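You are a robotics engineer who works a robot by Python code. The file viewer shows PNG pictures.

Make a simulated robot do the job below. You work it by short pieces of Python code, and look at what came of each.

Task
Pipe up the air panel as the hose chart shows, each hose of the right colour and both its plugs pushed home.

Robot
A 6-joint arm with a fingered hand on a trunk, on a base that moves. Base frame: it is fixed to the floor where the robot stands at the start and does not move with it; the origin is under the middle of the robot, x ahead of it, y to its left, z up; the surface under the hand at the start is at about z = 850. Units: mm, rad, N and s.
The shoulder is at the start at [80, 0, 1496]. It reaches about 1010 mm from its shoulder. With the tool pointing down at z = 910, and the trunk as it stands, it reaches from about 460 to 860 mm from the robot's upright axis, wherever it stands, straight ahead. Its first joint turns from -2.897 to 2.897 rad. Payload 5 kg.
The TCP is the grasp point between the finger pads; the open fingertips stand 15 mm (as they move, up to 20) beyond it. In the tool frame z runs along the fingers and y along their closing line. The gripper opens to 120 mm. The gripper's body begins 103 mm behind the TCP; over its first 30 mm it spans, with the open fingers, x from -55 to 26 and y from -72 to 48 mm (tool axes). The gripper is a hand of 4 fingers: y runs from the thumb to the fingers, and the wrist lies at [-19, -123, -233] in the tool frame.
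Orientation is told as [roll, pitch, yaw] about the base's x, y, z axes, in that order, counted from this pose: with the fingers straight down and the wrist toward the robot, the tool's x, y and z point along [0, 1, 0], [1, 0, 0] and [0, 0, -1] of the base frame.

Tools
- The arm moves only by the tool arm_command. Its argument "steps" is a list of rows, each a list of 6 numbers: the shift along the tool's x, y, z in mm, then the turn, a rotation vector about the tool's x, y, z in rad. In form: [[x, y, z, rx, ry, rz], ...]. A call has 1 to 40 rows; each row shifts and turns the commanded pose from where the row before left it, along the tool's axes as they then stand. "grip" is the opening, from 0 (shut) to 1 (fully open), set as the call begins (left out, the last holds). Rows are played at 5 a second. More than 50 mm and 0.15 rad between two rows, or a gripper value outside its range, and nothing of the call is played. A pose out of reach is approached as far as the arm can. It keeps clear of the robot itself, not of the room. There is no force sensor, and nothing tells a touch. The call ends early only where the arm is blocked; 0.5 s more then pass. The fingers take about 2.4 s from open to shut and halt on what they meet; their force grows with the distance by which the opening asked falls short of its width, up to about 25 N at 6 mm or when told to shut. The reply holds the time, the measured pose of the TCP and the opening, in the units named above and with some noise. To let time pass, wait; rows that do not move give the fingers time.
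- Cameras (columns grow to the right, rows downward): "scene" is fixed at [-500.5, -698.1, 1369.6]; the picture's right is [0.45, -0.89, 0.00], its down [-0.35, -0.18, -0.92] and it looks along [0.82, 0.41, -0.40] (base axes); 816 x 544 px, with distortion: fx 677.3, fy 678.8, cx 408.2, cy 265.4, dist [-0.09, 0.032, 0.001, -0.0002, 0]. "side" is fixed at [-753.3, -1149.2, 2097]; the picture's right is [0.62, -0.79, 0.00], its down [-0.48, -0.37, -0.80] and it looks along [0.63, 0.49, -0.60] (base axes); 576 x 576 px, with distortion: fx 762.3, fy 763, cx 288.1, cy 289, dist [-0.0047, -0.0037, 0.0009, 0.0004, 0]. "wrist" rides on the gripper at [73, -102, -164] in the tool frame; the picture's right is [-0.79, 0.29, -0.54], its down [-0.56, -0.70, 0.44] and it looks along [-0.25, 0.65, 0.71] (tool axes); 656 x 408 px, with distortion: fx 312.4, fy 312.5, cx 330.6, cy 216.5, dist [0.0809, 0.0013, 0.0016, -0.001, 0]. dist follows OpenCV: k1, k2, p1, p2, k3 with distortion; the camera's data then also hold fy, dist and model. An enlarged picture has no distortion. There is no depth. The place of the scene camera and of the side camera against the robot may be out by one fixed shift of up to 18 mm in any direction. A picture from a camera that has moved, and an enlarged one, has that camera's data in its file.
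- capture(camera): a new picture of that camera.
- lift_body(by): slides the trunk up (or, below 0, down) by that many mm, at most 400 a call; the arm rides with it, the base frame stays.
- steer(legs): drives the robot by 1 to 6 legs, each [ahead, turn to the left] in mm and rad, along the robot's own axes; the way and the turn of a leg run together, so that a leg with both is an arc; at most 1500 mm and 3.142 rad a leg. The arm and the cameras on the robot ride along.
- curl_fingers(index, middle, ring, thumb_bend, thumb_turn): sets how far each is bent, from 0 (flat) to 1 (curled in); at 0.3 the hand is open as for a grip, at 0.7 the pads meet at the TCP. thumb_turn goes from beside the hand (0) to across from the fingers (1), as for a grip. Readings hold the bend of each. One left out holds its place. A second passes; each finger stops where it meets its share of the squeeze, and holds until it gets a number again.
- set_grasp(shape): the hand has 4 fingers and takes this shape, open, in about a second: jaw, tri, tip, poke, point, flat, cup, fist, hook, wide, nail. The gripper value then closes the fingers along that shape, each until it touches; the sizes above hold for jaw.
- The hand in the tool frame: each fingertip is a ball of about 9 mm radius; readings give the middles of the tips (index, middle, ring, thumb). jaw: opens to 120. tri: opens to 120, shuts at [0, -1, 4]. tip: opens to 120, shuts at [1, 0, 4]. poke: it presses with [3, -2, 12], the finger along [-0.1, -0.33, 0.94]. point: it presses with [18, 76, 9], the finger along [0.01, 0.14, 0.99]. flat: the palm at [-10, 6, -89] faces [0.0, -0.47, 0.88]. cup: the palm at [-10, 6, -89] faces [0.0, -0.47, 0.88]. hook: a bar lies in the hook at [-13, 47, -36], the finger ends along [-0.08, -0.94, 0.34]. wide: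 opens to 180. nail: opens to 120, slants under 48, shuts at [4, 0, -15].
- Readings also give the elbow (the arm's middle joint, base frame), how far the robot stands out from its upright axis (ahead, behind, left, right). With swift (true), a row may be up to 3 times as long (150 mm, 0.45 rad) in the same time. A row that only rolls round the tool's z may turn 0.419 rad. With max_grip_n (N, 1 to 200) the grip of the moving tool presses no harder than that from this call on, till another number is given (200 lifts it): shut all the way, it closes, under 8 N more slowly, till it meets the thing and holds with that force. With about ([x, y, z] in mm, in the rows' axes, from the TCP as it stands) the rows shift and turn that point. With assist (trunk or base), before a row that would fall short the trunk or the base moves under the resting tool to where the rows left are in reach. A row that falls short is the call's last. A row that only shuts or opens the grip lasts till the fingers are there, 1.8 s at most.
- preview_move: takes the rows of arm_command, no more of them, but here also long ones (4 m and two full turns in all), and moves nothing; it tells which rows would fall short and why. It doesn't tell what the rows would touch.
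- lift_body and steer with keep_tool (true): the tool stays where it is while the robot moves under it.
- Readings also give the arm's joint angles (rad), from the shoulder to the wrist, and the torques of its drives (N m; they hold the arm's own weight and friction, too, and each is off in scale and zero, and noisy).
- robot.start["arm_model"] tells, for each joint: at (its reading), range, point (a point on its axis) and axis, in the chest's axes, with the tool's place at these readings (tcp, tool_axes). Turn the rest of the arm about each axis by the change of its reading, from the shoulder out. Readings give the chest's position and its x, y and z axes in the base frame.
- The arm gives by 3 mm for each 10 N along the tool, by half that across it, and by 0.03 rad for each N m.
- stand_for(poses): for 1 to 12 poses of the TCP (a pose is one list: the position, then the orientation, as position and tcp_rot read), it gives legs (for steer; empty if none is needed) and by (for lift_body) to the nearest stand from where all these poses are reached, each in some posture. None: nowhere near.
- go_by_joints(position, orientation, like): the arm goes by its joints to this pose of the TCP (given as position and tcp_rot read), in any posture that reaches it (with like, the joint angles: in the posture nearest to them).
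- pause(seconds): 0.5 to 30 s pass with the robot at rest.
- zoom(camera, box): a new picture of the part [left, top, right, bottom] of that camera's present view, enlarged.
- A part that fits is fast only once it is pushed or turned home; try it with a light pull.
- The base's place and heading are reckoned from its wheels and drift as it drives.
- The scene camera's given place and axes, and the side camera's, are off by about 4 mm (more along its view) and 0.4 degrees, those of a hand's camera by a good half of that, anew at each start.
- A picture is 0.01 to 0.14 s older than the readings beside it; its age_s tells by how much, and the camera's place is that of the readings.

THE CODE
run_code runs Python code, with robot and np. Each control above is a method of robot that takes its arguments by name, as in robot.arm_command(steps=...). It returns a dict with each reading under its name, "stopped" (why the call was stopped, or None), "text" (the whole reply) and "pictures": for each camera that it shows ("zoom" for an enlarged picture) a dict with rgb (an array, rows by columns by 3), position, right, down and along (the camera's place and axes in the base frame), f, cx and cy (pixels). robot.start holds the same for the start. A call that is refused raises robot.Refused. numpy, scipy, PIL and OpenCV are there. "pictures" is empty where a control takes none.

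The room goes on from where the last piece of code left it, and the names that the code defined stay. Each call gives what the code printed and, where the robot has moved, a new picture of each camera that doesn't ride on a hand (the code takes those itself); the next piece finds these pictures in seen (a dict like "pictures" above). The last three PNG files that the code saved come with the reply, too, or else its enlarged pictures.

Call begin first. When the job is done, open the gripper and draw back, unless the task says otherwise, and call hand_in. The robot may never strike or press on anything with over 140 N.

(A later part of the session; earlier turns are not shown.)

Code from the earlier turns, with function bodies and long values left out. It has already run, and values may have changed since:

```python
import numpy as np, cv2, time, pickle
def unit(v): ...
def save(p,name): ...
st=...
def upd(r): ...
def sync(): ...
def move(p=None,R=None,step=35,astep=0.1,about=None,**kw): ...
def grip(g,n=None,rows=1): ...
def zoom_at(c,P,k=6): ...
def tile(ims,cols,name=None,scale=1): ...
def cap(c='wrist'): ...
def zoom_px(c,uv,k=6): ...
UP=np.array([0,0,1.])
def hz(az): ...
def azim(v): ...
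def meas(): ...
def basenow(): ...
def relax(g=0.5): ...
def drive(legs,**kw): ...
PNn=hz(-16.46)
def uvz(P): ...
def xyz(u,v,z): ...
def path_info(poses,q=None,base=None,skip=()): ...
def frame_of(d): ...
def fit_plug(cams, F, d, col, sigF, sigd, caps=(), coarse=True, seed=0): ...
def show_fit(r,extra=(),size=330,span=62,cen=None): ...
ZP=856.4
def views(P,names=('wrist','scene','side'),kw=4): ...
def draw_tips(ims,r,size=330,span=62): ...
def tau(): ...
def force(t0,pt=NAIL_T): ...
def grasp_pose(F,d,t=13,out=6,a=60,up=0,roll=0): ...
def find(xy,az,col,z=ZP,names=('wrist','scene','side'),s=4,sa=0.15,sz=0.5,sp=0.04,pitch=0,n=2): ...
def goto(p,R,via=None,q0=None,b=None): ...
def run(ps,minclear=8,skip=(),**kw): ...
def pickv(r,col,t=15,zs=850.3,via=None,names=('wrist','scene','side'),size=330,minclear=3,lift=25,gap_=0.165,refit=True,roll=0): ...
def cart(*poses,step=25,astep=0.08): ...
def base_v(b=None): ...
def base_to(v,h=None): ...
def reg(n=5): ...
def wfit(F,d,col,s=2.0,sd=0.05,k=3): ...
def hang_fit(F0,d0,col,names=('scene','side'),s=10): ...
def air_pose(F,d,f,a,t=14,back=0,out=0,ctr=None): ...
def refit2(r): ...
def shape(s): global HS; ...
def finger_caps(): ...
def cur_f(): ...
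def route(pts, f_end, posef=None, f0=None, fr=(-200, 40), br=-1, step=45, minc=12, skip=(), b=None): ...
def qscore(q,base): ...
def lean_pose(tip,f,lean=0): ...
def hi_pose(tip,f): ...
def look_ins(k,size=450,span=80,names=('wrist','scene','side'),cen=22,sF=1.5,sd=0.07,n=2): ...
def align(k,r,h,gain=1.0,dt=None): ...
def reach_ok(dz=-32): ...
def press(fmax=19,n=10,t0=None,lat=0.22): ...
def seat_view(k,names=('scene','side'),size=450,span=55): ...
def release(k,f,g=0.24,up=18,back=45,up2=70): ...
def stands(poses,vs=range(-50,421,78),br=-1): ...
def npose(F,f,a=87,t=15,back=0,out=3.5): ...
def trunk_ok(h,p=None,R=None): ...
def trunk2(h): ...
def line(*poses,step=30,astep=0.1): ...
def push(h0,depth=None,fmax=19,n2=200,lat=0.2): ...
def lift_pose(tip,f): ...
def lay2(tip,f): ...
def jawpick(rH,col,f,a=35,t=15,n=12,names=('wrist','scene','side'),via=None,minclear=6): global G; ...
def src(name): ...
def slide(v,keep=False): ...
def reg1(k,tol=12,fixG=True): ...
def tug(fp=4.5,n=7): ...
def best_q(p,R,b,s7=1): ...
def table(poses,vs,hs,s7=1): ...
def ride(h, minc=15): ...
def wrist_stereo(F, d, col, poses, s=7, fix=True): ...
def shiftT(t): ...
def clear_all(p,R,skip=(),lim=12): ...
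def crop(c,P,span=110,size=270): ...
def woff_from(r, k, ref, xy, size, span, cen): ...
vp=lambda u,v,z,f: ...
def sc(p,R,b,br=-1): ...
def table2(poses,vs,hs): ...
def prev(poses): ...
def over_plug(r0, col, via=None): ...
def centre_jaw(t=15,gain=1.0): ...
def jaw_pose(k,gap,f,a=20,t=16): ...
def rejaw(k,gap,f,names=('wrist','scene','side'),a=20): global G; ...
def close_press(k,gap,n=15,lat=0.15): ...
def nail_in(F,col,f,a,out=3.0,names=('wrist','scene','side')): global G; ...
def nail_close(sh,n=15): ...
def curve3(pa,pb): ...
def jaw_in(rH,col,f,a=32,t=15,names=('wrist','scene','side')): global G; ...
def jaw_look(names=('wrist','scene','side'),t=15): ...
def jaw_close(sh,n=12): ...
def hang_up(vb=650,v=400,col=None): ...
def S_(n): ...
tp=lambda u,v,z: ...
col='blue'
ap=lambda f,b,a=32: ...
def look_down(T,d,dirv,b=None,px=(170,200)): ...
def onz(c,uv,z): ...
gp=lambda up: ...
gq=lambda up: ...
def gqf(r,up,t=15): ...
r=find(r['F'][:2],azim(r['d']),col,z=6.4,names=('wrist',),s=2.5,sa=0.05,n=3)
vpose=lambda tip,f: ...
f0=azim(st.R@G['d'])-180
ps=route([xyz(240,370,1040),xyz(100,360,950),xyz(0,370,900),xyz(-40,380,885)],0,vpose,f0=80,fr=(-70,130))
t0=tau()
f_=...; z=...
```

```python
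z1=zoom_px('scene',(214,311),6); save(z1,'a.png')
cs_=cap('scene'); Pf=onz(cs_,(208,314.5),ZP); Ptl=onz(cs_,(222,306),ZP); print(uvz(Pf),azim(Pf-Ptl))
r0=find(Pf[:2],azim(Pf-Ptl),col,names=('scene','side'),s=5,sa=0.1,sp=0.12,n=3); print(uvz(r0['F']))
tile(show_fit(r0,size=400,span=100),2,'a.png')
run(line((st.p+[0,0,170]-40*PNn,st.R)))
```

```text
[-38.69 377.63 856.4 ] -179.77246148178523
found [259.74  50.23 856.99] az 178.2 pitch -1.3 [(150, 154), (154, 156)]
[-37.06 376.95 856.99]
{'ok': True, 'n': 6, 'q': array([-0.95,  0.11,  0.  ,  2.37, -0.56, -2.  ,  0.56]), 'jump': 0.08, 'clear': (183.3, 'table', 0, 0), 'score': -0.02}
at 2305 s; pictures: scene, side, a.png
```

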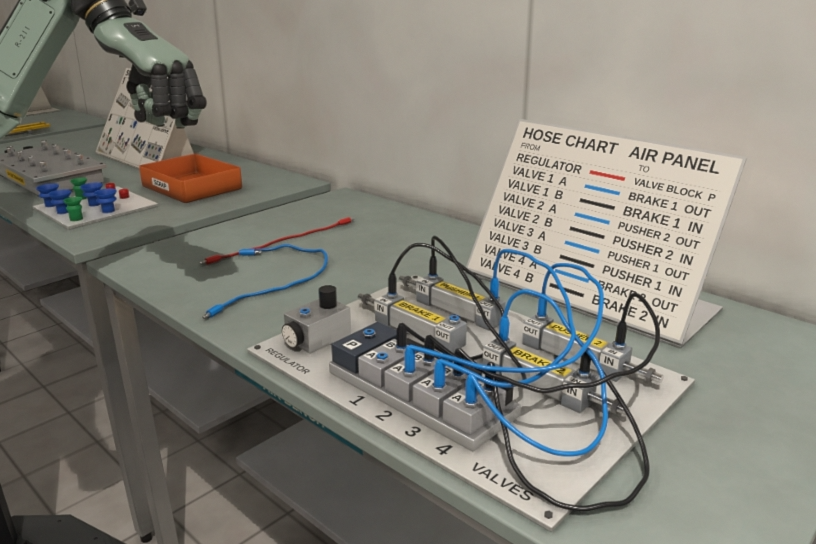

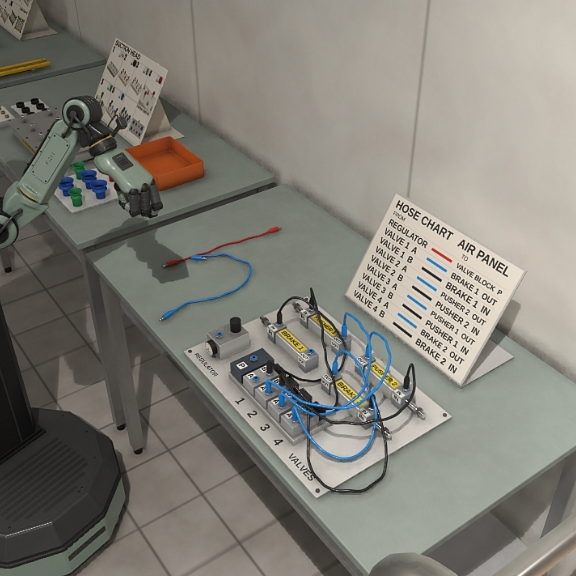

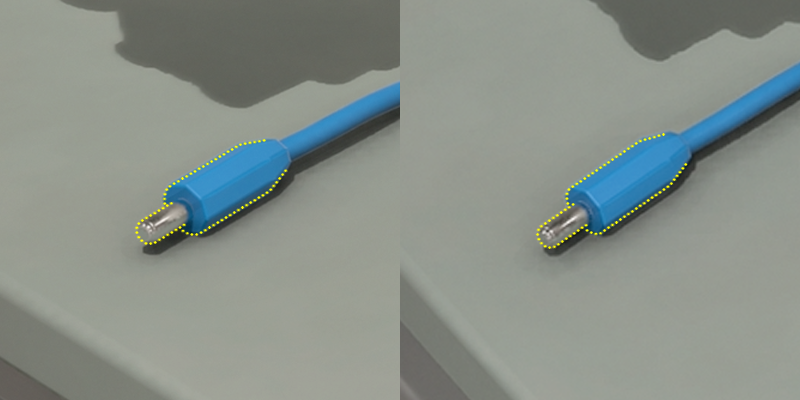

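```python
gp=lambda up:grasp_pose(r0['F'],hz(azim(r0['d'])),15,2.9,90,up=up)
table2([gp(0),gp(140)],[220,260,300],[1556])
slide(270); print(uvz(st.p))
try: reg(5)
except Exception as e: print(e)
ps=goto(*gp(70),via=[gp(260),gp(140)]); print([uvz(p_).round() for p_,R_ in ps[::4]])
r,t=over_plug(r0,col,via=[gp(260),gp(140)]); tile(show_fit(r,size=400,span=140),1,'a.png')
```

```text
1556
220     0.22
260     0.15
300     0.08
Traceback (most recent call last):
  File "code394", line 3, in <module>
    slide(270); print(uvz(st.p))
    ~~~~~^^^^^
AssertionError: (array([-420.14,  650.75,    0.  ]),)
at 2305 s; pictures: none, as the robot has not moved
```

```python
ds=[]
for x in np.linspace(base_v(),230,30):
    bb=base_to(x)[0]; U=uvz([bb[0],bb[1],0]); ds.append(min(np.hypot(U[0]+45,U[1]-l) for l in (735,830,-460)))
print(np.round(ds), st.r['stands out'], basenow(), st.T)
```

```text
[388. 386. 385. 384. 384. 385. 387. 389. 392. 395. 399. 404. 410. 416. 422. 429. 437. 445. 453. 462. 471. 481. 491. 501. 512. 523. 534. 546. 558. 570.] [463.0, 296.0, 372.0, 338.0] (np.float64(-28.956364295663377), np.float64(460.73095888078944), np.float64(-1.5986293675677377), np.float64(1556.8999999999999)) [35.52 14.19  0.    0.1 ]
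at 2305 s; pictures: none, as the robot has not moved
```

```python
drive([[float(base_to(240)[1]),0]],keep_tool=False); print(base_v(),uvz(st.p))
try: reg(5)
except Exception as e: print(e)
ps=goto(*gp(70),via=[gp(260),gp(140)]); print([uvz(p_).round() for p_,R_ in ps[::4]]); print(path_info(ps))
```

```text
[-78.6, -6.5, -1.707] None 
242.53087884725596 [  62.33  -63.91 1168.5 ]
no registration 1
[array([  68.,  -52., 1164.]), array([  84.,   -1., 1149.]), array([  93.,   50., 1136.]), array([  95.,  100., 1125.]), array([  90.,  149., 1116.]), array([  81.,  195., 1110.]), array([  67.,  239., 1105.]), array([  49.,  281., 1102.]), array([  28.,  321., 1101.]), array([   2.,  357., 1102.]), array([ -16.,  386., 1075.]), array([-19., 383., 984.])]
{'ok': False, 'i': 6, 'n': 48, 'q': array([-1.07,  0.1 ,  0.  ,  2.35, -0.32, -2.01,  0.27])}
at 2308 s; pictures: scene, side, 4276_zoom.png
```

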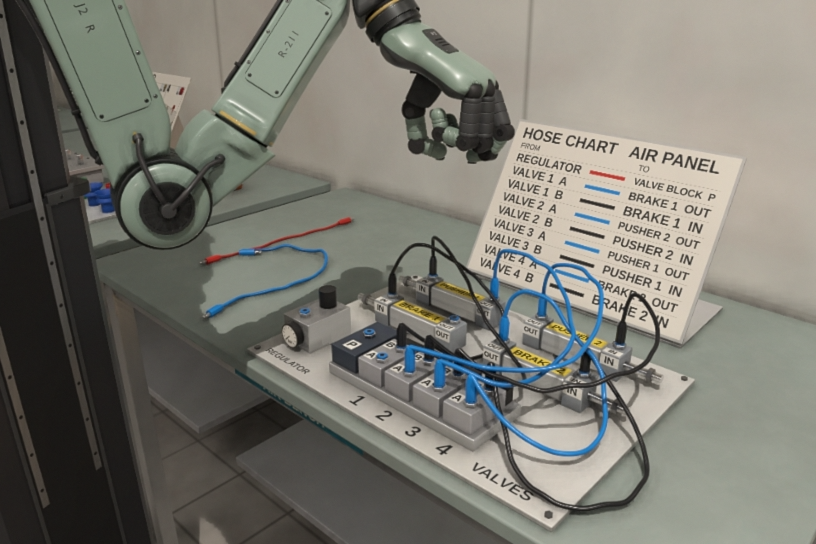

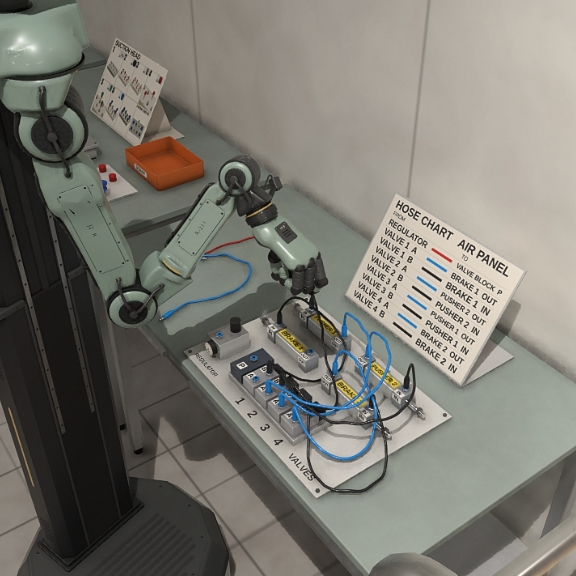

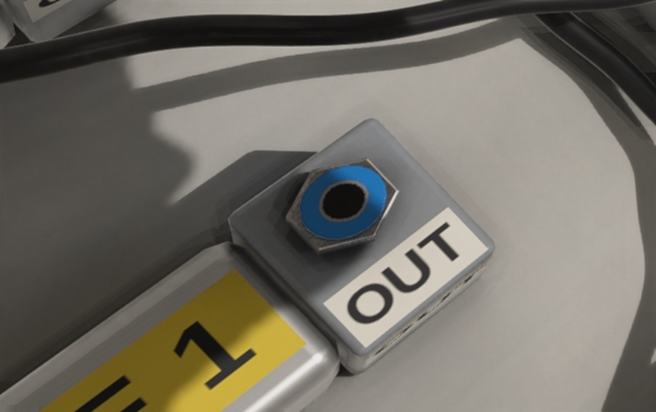

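```python
o=look_down(xyz(30,90,915),330,-UP+0.1*PNn,px=(200,200))
print([(s,a,uvz(p).round(),c) for s,a,p,R,c in o[:6]])
ps=goto(*gp(70),via=[gp(170)]); print([uvz(p_).round() for p_,R_ in ps[::4]]); print(path_info(ps))
```

```text
[]
[array([  67.,  -53., 1162.]), array([  82.,   -5., 1139.]), array([  91.,   43., 1117.]), array([  92.,   91., 1097.]), array([  89.,  138., 1079.]), array([  80.,  183., 1063.]), array([  67.,  228., 1049.]), array([  50.,  271., 1036.]), array([  29.,  313., 1026.]), array([  -1.,  360., 1017.]), array([-16., 385., 955.])]
{'ok': True, 'n': 43, 'q': array([-1.63, -0.1 ,  0.  ,  1.79,  0.65, -1.63, -1.46]), 'margin': 0.02, 'jump': 0.08, 'clear': (69.7, 'table', 0, 42), 'sing': 1.63, 'score': -0.01}
at 2308 s; pictures: none, as the robot has not moved
```

```python
run(ps[:22],30)
try: reg(5)
except Exception as e: print(e)
r,t=over_plug(r0,col,via=[gp(150)]); tile(show_fit(r,size=400,span=140),1,'a.png')
```

```text
{'ok': True, 'n': 22, 'q': array([-1.32,  0.02,  0.  ,  2.19,  0.12, -1.92, -0.45]), 'jump': 0.05, 'clear': (121.4, 'box4', 0, 21), 'score': -0.01}
no registration 1
{'ok': True, 'n': 19, 'q': array([-1.62, -0.1 ,  0.  ,  1.79,  0.65, -1.63, -1.46]), 'jump': 0.08, 'clear': (69.7, 'table', 0, 18), 'score': 0.06}
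found [267.78  48.11 856.31] az 176.9 pitch 0.2 [(148, 154)]
drift [-8.04  2.12  0.  ]
at 2318 s; pictures: scene, side, a.png
```

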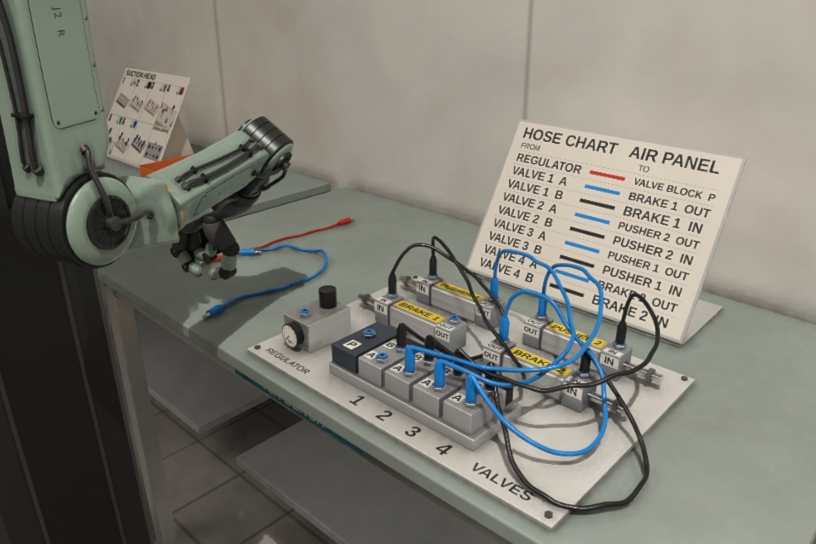

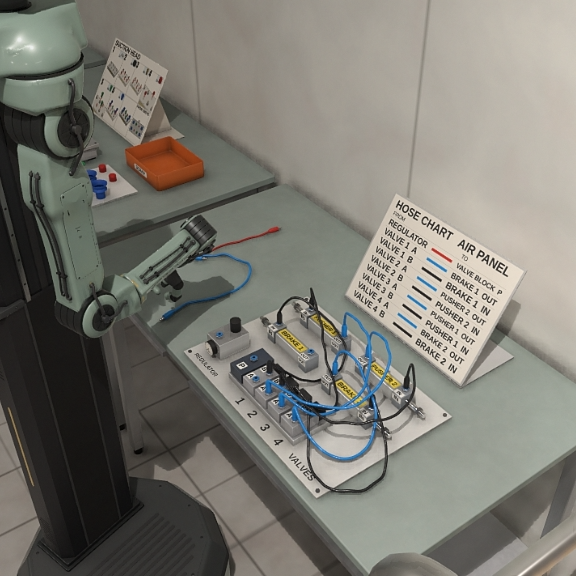

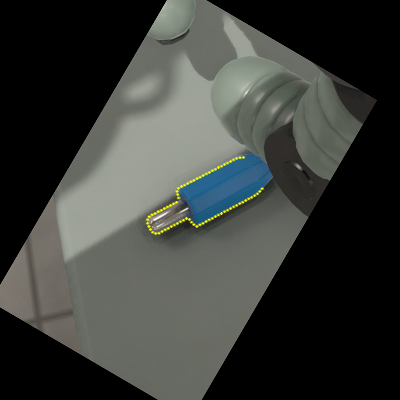

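```python
shiftT(t); r['F']+=t
ims=pickv(r,col,via=[],names=('wrist',))
run(cart(vp(-60,400,890,-12)),5)
slide(325,keep=True); sync()
run(cart(vp(-130,415,885,-14),vp(-215,425,850,-14)),3); print(st.r['gripper_width'])
grip(0.25,n=200,rows=6); move(st.p+[0,0,70],step=20); shape('jaw'); grip(0.24)
rH=hang_fit(xyz(-160,425,758),unit(-UP*0.85-0.5*hz(-14)),col,s=12); tile(ims+show_fit(rH,size=450,span=160),4,'a.png')
```

```text
{'ok': True, 'n': 2, 'q': array([-1.62, -0.08,  0.  ,  1.63,  0.65, -1.52, -1.53]), 'jump': 0.1, 'clear': (23.4, 'table', 0, 1), 'score': 0.29}
found [258.92  50.64 856.74] az 178.3 pitch 0.8 [(126, 129)]
touch at -1.7 [-0.75  1.72  0.3 ] [-0.55  0.22  3.62]
width 10.6 7.2
{'t': 13.9, 'out': 2.9, 'a': 86.0, 'yaw': -4.6} [(110, 122)] y -4.9 w 6.1 t 2327.9
{'ok': True, 'n': 4, 'q': array([-1.68, -0.12,  0.  ,  1.7 ,  0.63, -1.41, -1.23]), 'jump': 0.08, 'clear': (25.2, 'table', 0, 0), 'score': 0.29}
[-67.0, 73.5, -1.711] None 
{'ok': True, 'n': 7, 'q': array([-1.66, -0.46,  0.  ,  1.83,  0.65, -1.24, -1.35]), 'jump': 0.06, 'clear': (29.3, 'table', 0, 1), 'score': 0.26}
6.1
[162.46 104.95 704.9 ] [-145.87  401.86  704.9 ] [ 0.06 -0.03 -1.  ] [(142, 156), (115, 132)]
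at 2342 s; pictures: scene, side, a.png
```

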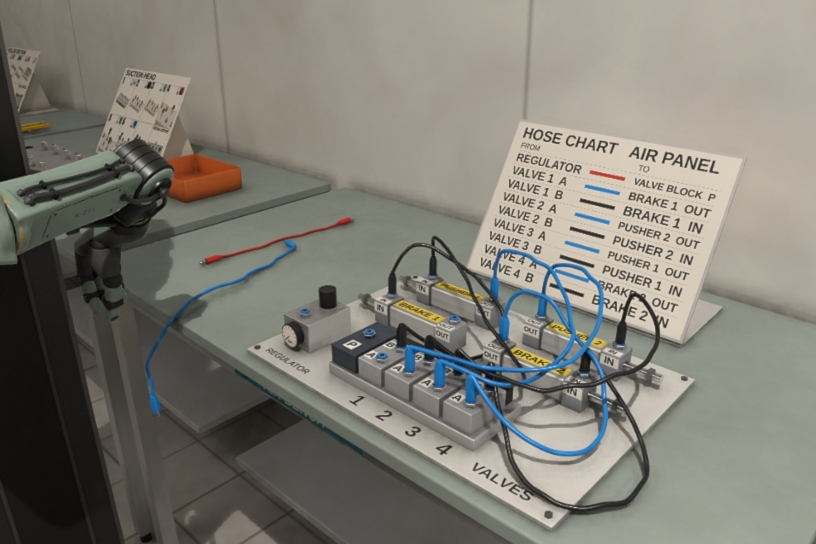

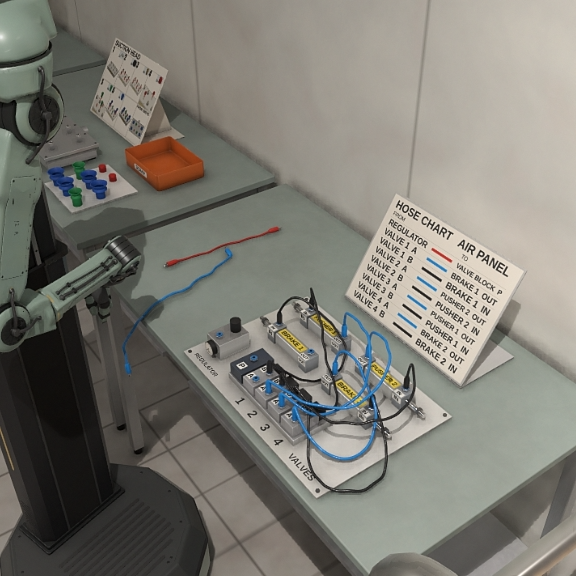

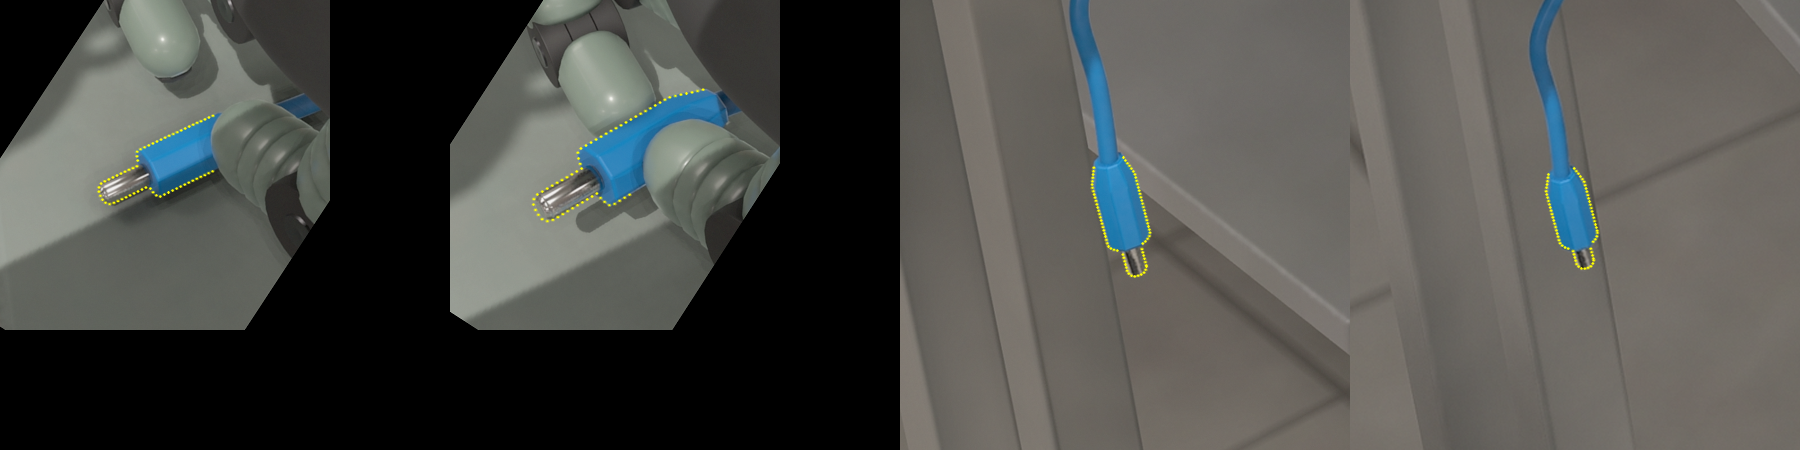

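```python
robot.pause(seconds=1.5); rH=hang_fit(rH['F'],rH['d'],col,s=3)
ap=lambda f,b,a=30:air_pose(rH['F'],rH['d'],f,a,15,b,0,np.array([-1.8,0,4.5]))
for fJ in (-90,-70,-50,-30,-10,10):
    print(fJ,clear_all(*ap(fJ,0),lim=40),clear_all(*ap(fJ,60),lim=40),[max(min(sc(*ap(fJ,b),base_to(v_,h)[0]) for b in (0,60)) for h in (1400,1480,1556)) for v_ in (150,220,290,360,600,680,760)])
```

```text
[161.78 103.58 705.96] [-146.12  400.35  705.96] [ 0.07 -0.04 -1.  ] [(128, 156), (108, 132)]
-90 [('table', 21, 12.8)] [('table', 21, 25.5)] [-0.17, -0.14, -0.1, -0.03, -0.21, -0.34, -0.07]
-70 [('table', 21, 17.4)] [('table', 21, 39.4)] [-0.25, -0.23, -0.21, -0.16, -0.5, -0.24, 0.12]
-50 [('table', 11, 21.5)] [] [-0.29, -0.28, -0.27, -0.24, -0.35, 0.01, 0.25]
-30 [('table', 10, 22.2)] [] [-0.26, -0.25, -0.2, -0.16, -0.08, 0.1, 0.06]
-10 [('table', 10, 25.8)] [] [-0.12, -0.0, -0.07, -0.11, -0.06, -0.11, -0.12]
10 [('table', 10, 32.5)] [] [0.2, 0.1, 0.01, -0.08, 0.04, 0.07, 0.01]
at 2343 s; pictures: scene, side, 4331_zoom.png, 4332_zoom.png, 4333_zoom.png
```

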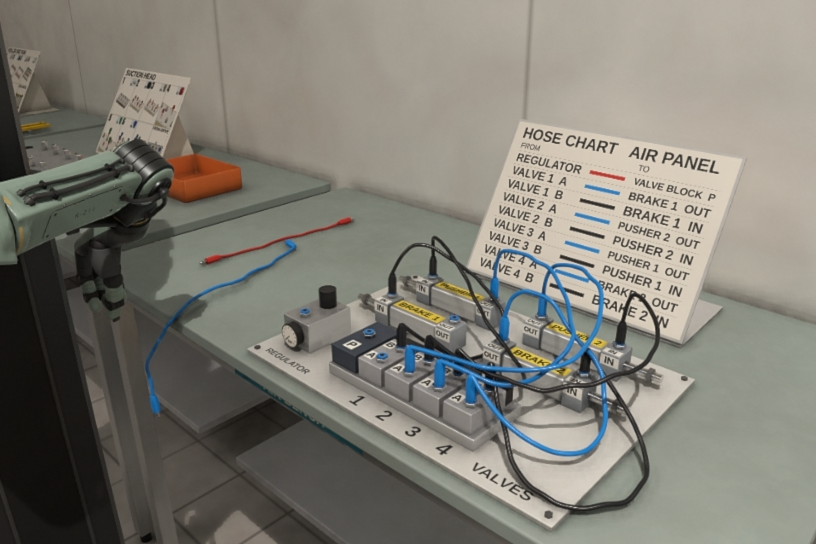

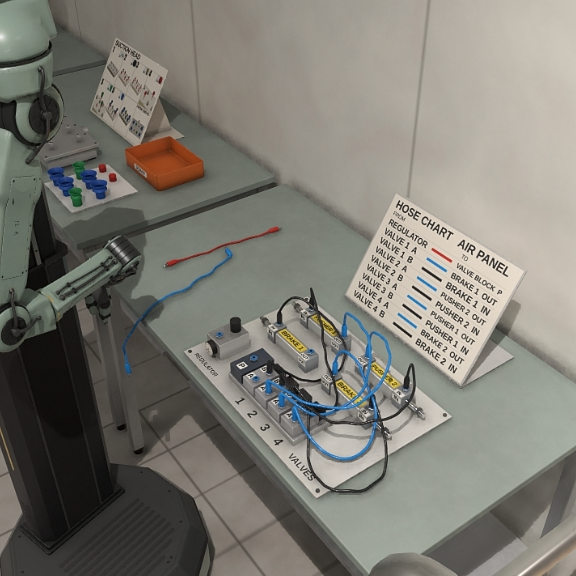

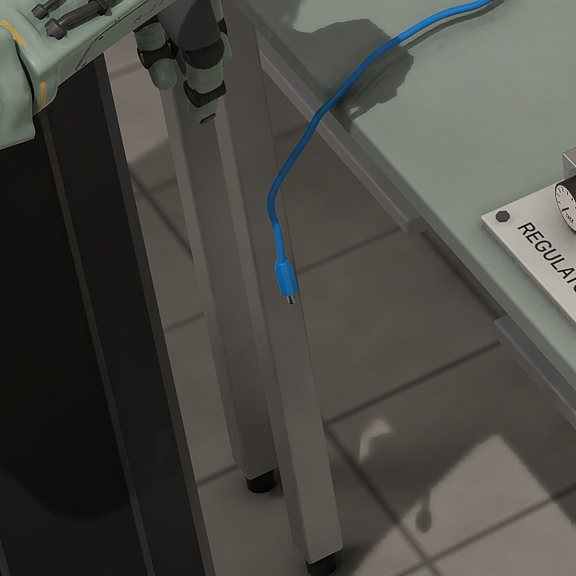

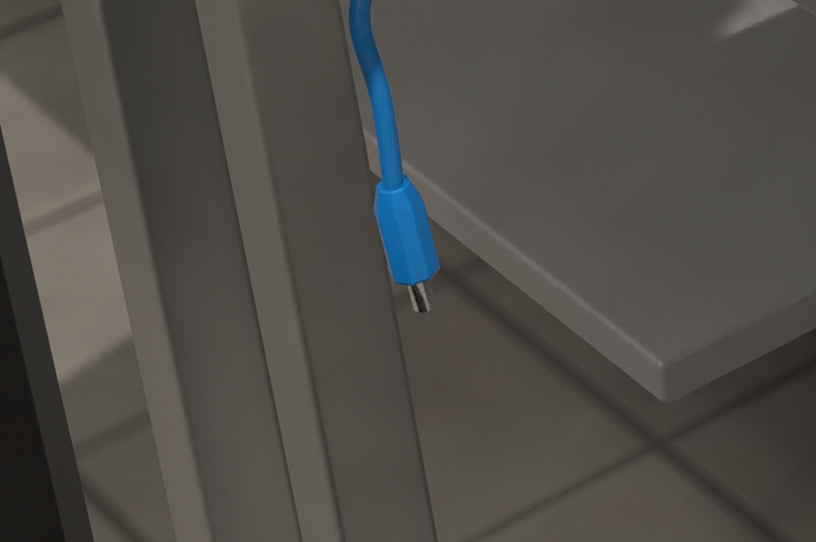

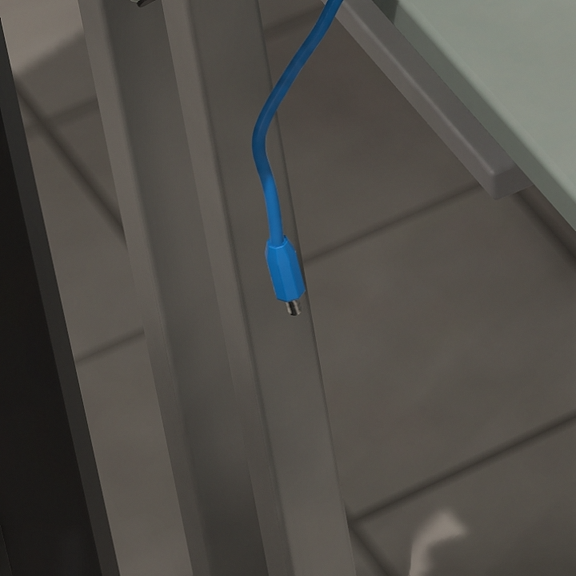

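```python
def leg_gap(v):
    ds=[]
    for x in np.linspace(base_v(),v,40):
        bb=base_to(x)[0]; U=uvz([bb[0],bb[1],0]); ds.append(min(np.hypot(U[0]+45,U[1]-l) for l in (735,830,-460)))
    return min(ds)
print(leg_gap(790))
for fJ in (-60,-50,-40):
    print(fJ); table2([ap(fJ,0),ap(fJ,60),air_pose(rH['F']-12*PNn,rH['d'],fJ,30,15,95,0,np.array([-1.8,0,4.5]))],[740,790],[1300,1380,1460,1556])
```

```text
388.50218033939325
-60
        1300   1380   1460   1556
740    -0.10  -0.18  -0.15  -0.00
790     0.15   0.08   0.10   0.13
-50
        1300   1380   1460   1556
740     0.00  -0.01   0.01   0.06
790     0.01   0.15   0.26  -0.01
-40
        1300   1380   1460   1556
740    -0.13   0.02   0.17  -0.05
790    -0.12   0.02   0.18  -0.14
at 2343 s; pictures: none, as the robot has not moved
```

```python
move(st.p+[0,0,90],step=30)
slide(790); ride(1480); print(base_v(),uvz(st.p))
fJ=-50; aJ=30
apx=lambda F_,b:air_pose(F_,rH['d'],fJ,aJ,15,b,0,np.array([-1.8,0,4.5]))
ps=goto(*apx(rH['F']-25*PNn,110),via=[(apx(rH['F']-25*PNn,110)[0]+[0,0,130],apx(rH['F'],0)[1])]); print([uvz(p_).round() for p_,R_ in ps[::3]]); print(path_info(ps))
```

```text
[0.7, 555.9, -1.726] None 
ride clear (182.8, 'table', 10)
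790.3497815377325 [-304.35  896.    922.  ]
[array([-278.,  881.,  921.]), array([-214.,  826.,  918.]), array([-169.,  752.,  919.]), array([-150.,  668.,  922.]), array([-155.,  583.,  928.]), array([-182.,  504.,  935.]), array([-229.,  434.,  944.]), array([-227.,  429.,  856.])]
{'ok': True, 'n': 24, 'q': array([ 0.1 , -0.12,  0.  ,  1.63,  0.86, -1.7 , -2.59]), 'margin': 0.06, 'jump': 0.12, 'clear': (74.4, 'table', 8, 9), 'sing': 1.62, 'score': -0.02}
at 2349 s; pictures: scene, side
```

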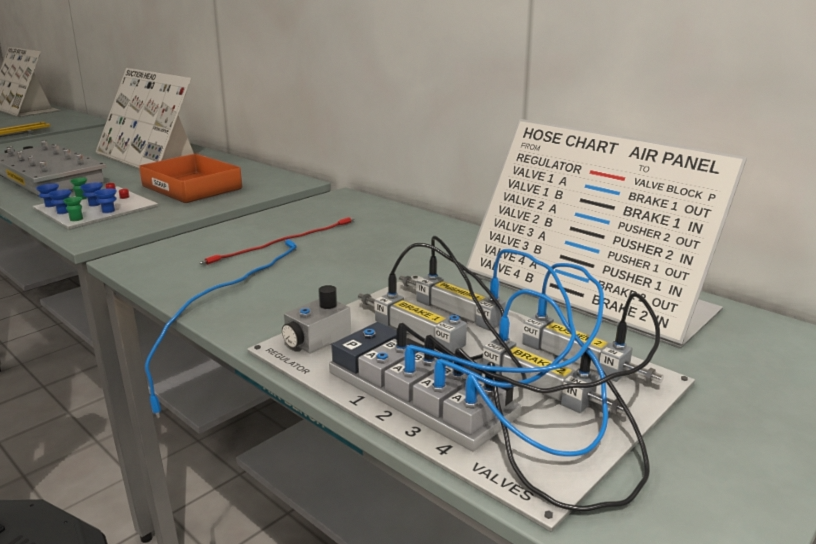

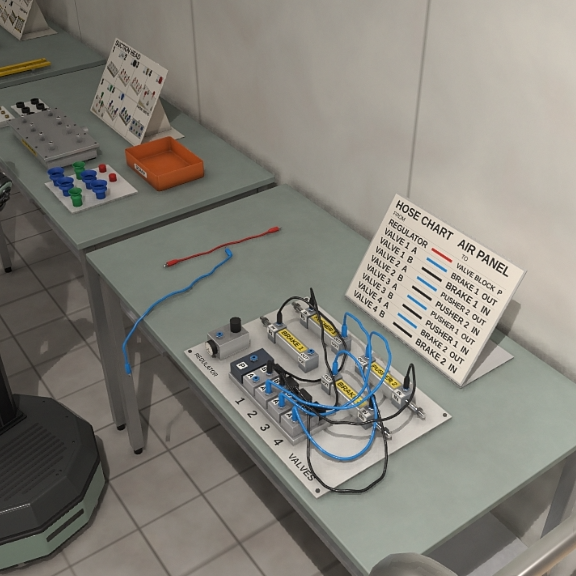

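```python
run(ps,20); run(line(apx(rH['F']-10*PNn,70)),10); robot.pause(seconds=0.5)
rH=hang_fit(rH['F'],rH['d'],col,s=2)
rw=max([wfit(rH['F']+o_,rH['d'],col,s=7,sd=0.03,k=2.5) for o_ in (np.zeros(3),8*hz(40),-8*hz(40))],key=lambda r:r['q'][0][0]); print(rw['F']-rH['F'],rw['q'])
p,R=meas(); cams=views(p,('scene','side')); rr_=dict(F=p+R@[0,0,5.],d=R[:,2],cams=cams,caps=())
ims=show_fit(rw,size=450,span=140)+draw_tips(show_fit(rr_,size=450,span=110),rr_,450,110); tile(ims,3,'a.png')
```

```text
{'ok': True, 'n': 24, 'q': array([ 0.1 , -0.12,  0.  ,  1.63,  0.86, -1.7 , -2.59]), 'jump': 0.12, 'clear': (74.4, 'table', 8, 9), 'score': -0.02}
{'ok': True, 'n': 2, 'q': array([ 0.01, -0.06,  0.  ,  1.47,  0.87, -1.57, -2.6 ]), 'jump': 0.08, 'clear': (65.5, 'table', 11, 1), 'score': 0.29}
[161.75 104.01 705.69] [-146.28  400.75  705.69] [ 0.07 -0.02 -1.  ] [(144, 156), (127, 132)]
[-1.59 -0.72 -1.33] [(111, 129)]
at 2355 s; pictures: scene, side, a.png
```

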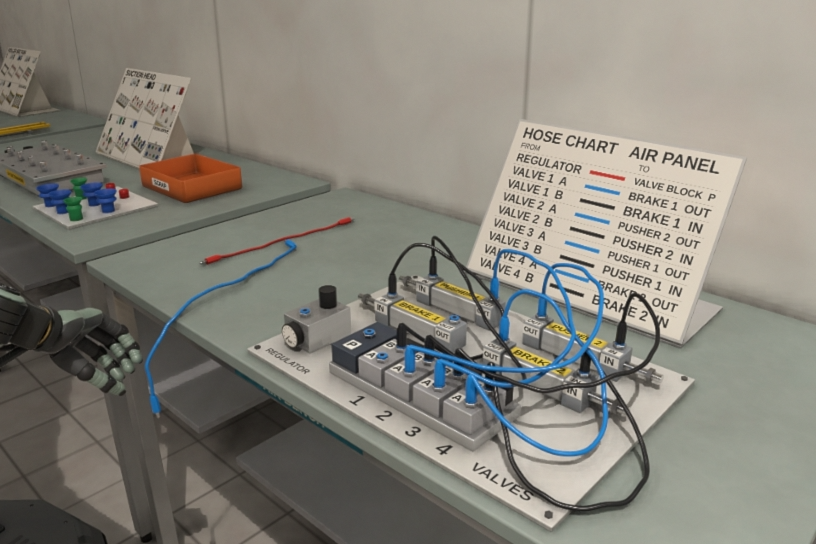

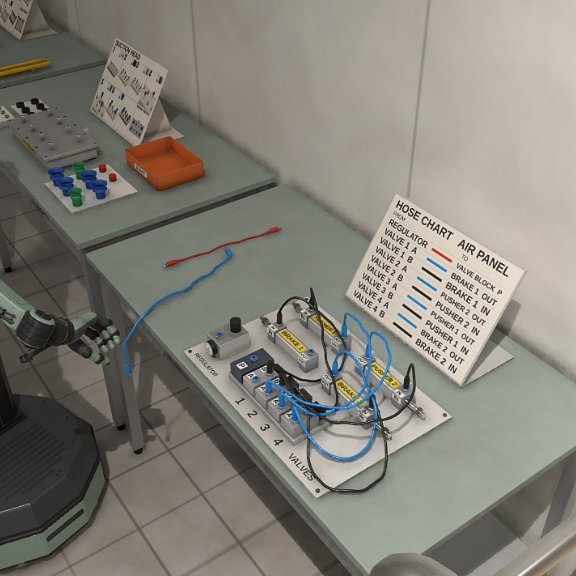

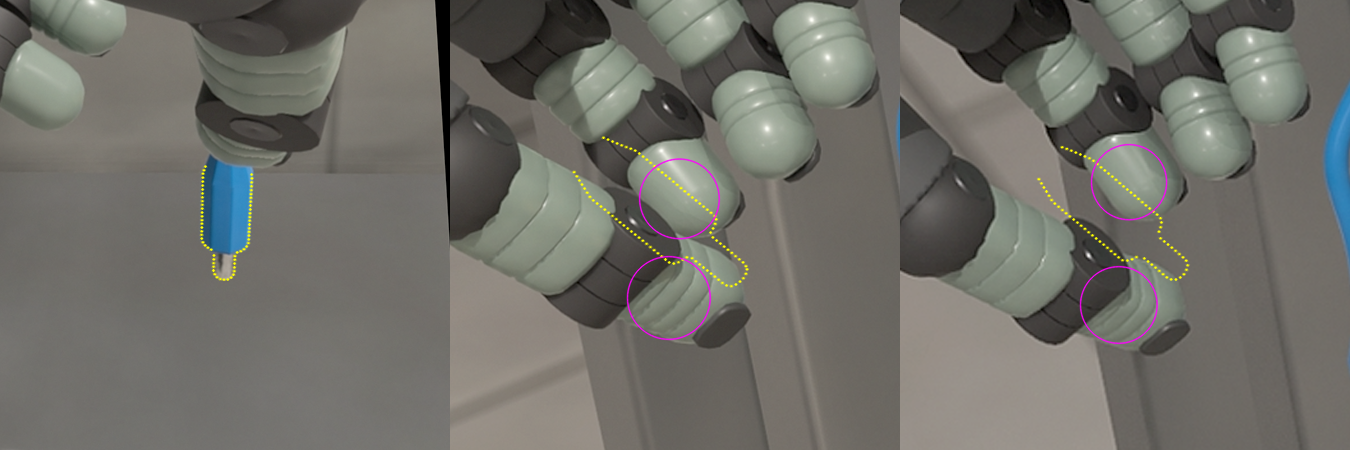

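```python
shiftT([2.5,-0.8,0]); run(line(apx(rH['F'],45)),10); move(*apx(rH['F'],22),step=12); relax(0.6)
def jaw_cmp(t=15):
    p,R=meas(); caps=finger_caps(); cams=views(rH['F']-14*rH['d'],('scene','side'))
    rs=[fit_plug(cams,rH['F'],rH['d'],col,np.eye(3)*1.5,frame_of(rH['d'])[:,:2]*0.05,caps,seed=j) for j in range(2)]
    r_=max(rs,key=lambda r:sum(a for a,b in r['q'])); rw=wfit(r_['F'],r_['d'],col,s=3)
    print('fixed',R.T@(r_['F']-t*r_['d']-p),r_['q'],'wrist',R.T@(rw['F']-t*rw['d']-p),rw['q'],'d',R.T@rw['d'],R.T@r_['d'])
    return r_,rw,draw_tips(show_fit(rw,size=560,span=90),rw,560,90)+draw_tips(show_fit(r_,size=560,span=90),r_,560,90)
r_,rw,ims=jaw_cmp(); tile(ims,3,'a.png')
```

```text
{'ok': True, 'n': 1, 'q': array([-0.05, -0.01,  0.  ,  1.35,  0.87, -1.49, -2.6 ]), 'jump': 0.11, 'clear': (42.4, 'table', 11, 0), 'score': 0.37}
fixed [-1.16 -0.37 25.73] [(129, 154), (121, 130)] wrist [-1.56 -1.11 25.98] [(92, 110)] d [0.51 0.02 0.86] [0.5  0.02 0.86]
at 2358 s; pictures: scene, side, a.png
```

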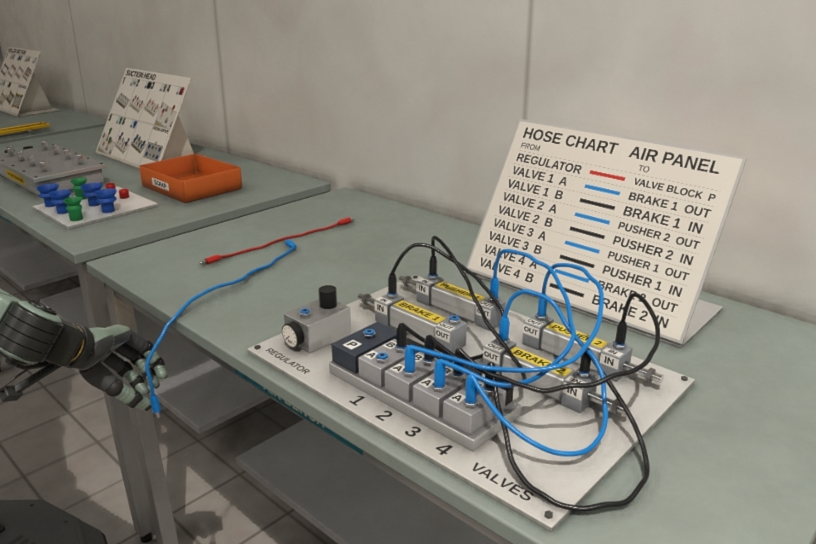

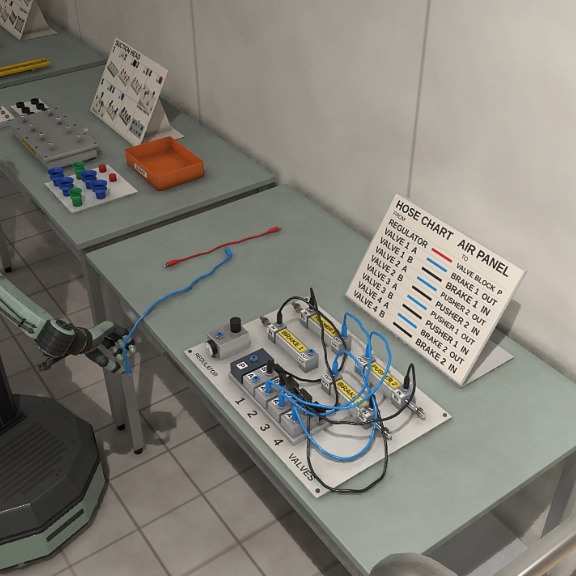

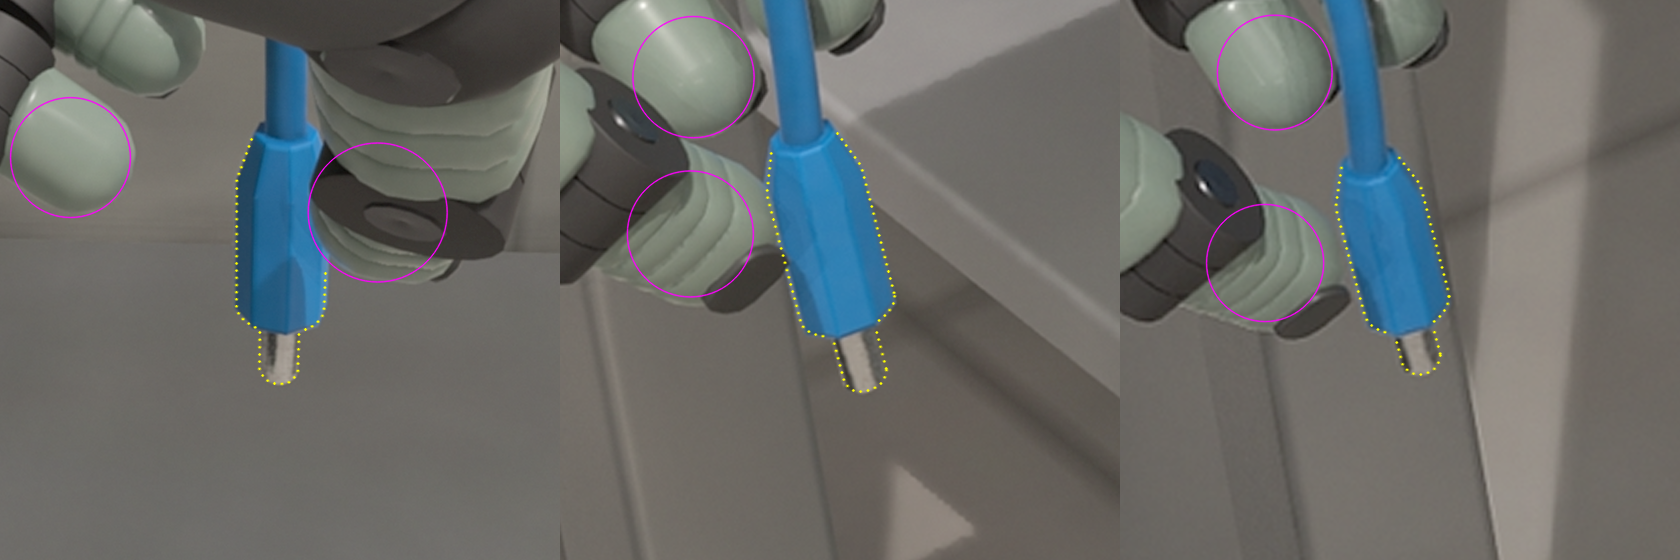

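```python
move(*apx(rH['F'],0),step=8); relax(0.6); r_,rw,ims=jaw_cmp(); tile(ims,3,'a.png')
```

```text
fixed [-0.33  0.27  5.02] [(86, 110), (87, 96)] wrist [-0.61 -1.23  5.72] [(112, 128)] d [0.52 0.01 0.86] [ 0.5  -0.01  0.86]
at 2359 s; pictures: scene, side, a.png
```

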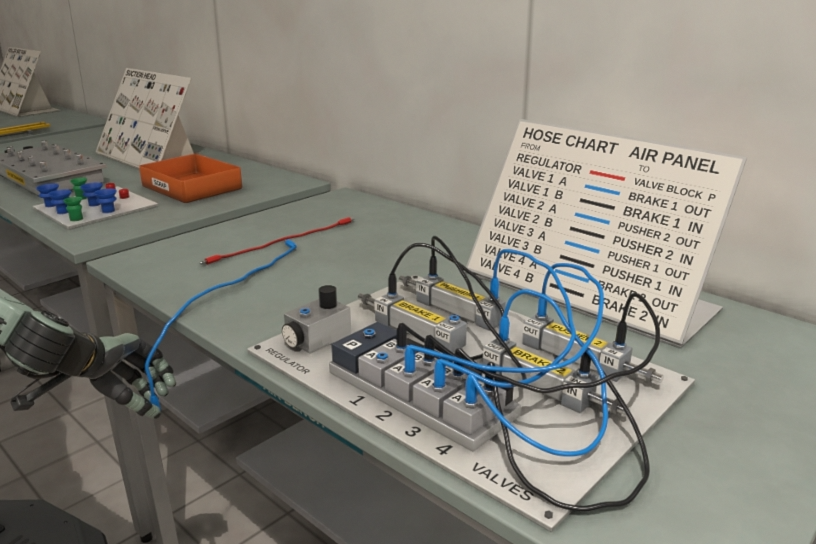

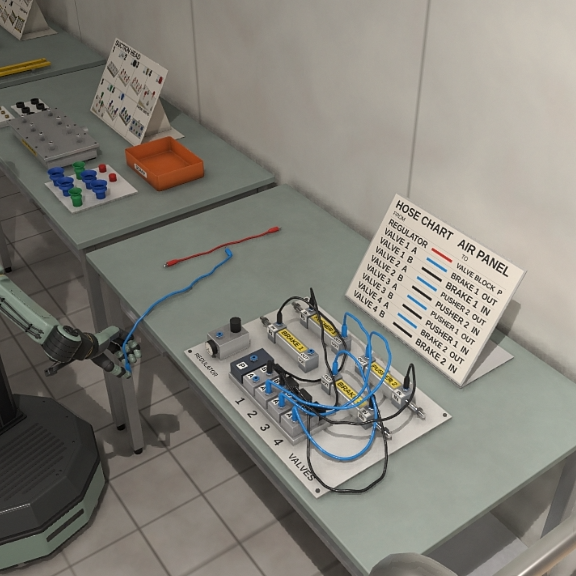

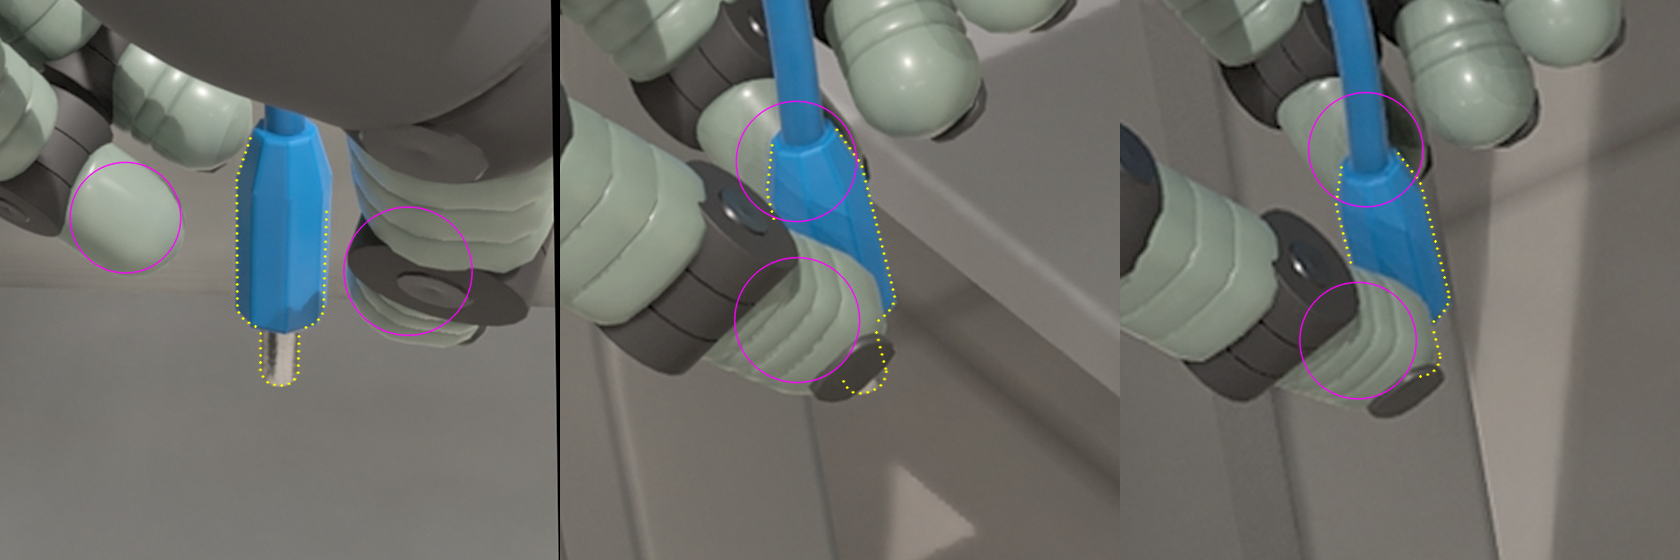

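```python
p,R=meas(); G=dict(F=R.T@(0.5*(rw['F']+r_['F'])-p),d=R.T@rw['d'],col=col)
ims=jaw_close([0.3,-1.0,0.6]); print(G['F'],G['d']); tile(ims,3,'a.png')
for i in range(3):
    upd(robot.pause(seconds=1.0)); print(st.r['fingertips'],st.r['gripper_width'])
```

```text
2.7 [[8.0, 7.7, 4.8], [-15.0, 7.8, 5.0], [-35.8, 2.1, 1.4], [-0.7, -14.5, 3.3]]
G [ 1.77 -1.88 17.52] a 21.4 yaw -7.5 [(53, 60), (92, 111), (81, 91)] w 2.7
[ 1.77 -1.88 17.52] [ 0.36 -0.13  0.92]
[[6.9, 7.5, 4.9], [-15.0, 7.8, 5.0], [-35.9, 2.3, -0.1], [-1.3, -14.5, 3.6]] 2.6
[[6.9, 7.5, 4.9], [-15.0, 7.8, 5.0], [-35.9, 2.3, -0.1], [-1.3, -14.5, 3.6]] 2.5
[[6.9, 7.5, 4.9], [-15.0, 7.8, 5.0], [-35.9, 2.3, -0.1], [-1.3, -14.5, 3.6]] 2.5
at 2367 s; pictures: scene, side, a.png
```

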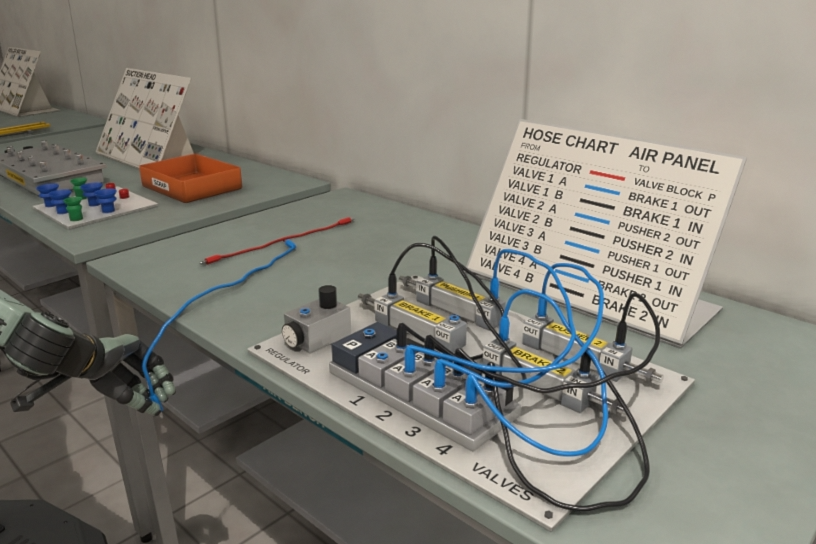

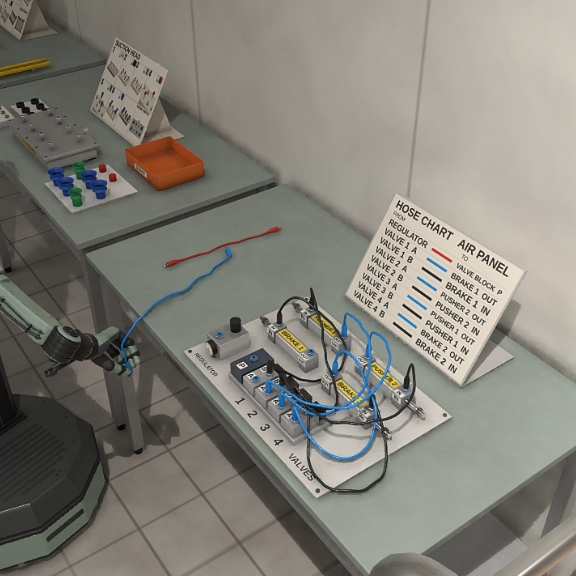

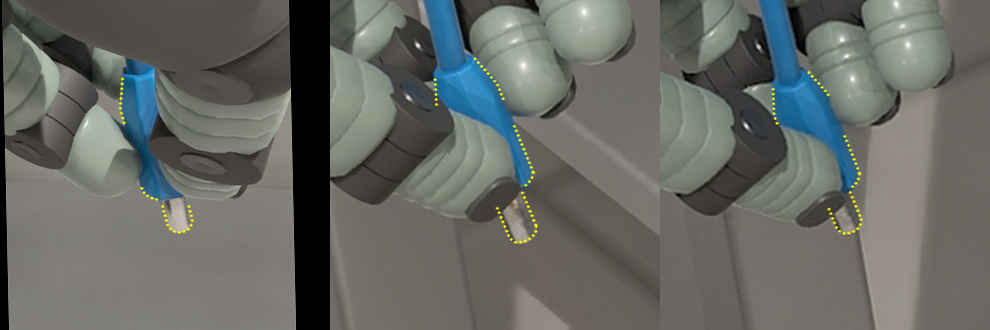

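```python
ride(1556,8)
ps=cart((st.p+[0,0,120]-8*PNn,st.R),lean_pose(xyz(-60,410,980),-52,-8),lean_pose(xyz(60,415,1020),-52,-6)); run(ps,8)
print([sc(st.p,st.R,base_to(v_)[0]) for v_ in (750,700,660)], leg_gap(660))
slide(660,keep=True); sync(); print(st.r['fingertips'])
```

```text
ride clear (21.0, 'table', 11)
{'ok': True, 'n': 17, 'q': array([-0.52,  0.43,  0.  ,  1.43,  0.82, -1.69, -1.65]), 'jump': 0.12, 'clear': (23.8, 'table', 10, 0), 'score': 0.14}
[0.28, 0.28, 0.3] 387.51985792079597
[-19.7, 419.4, -1.718] None 
[[8.2, 7.9, 5.9], [-14.1, 7.5, 5.3], [-35.9, 1.7, 1.3], [0.2, -14.5, 3.0]]
at 2376 s; pictures: scene, side
```

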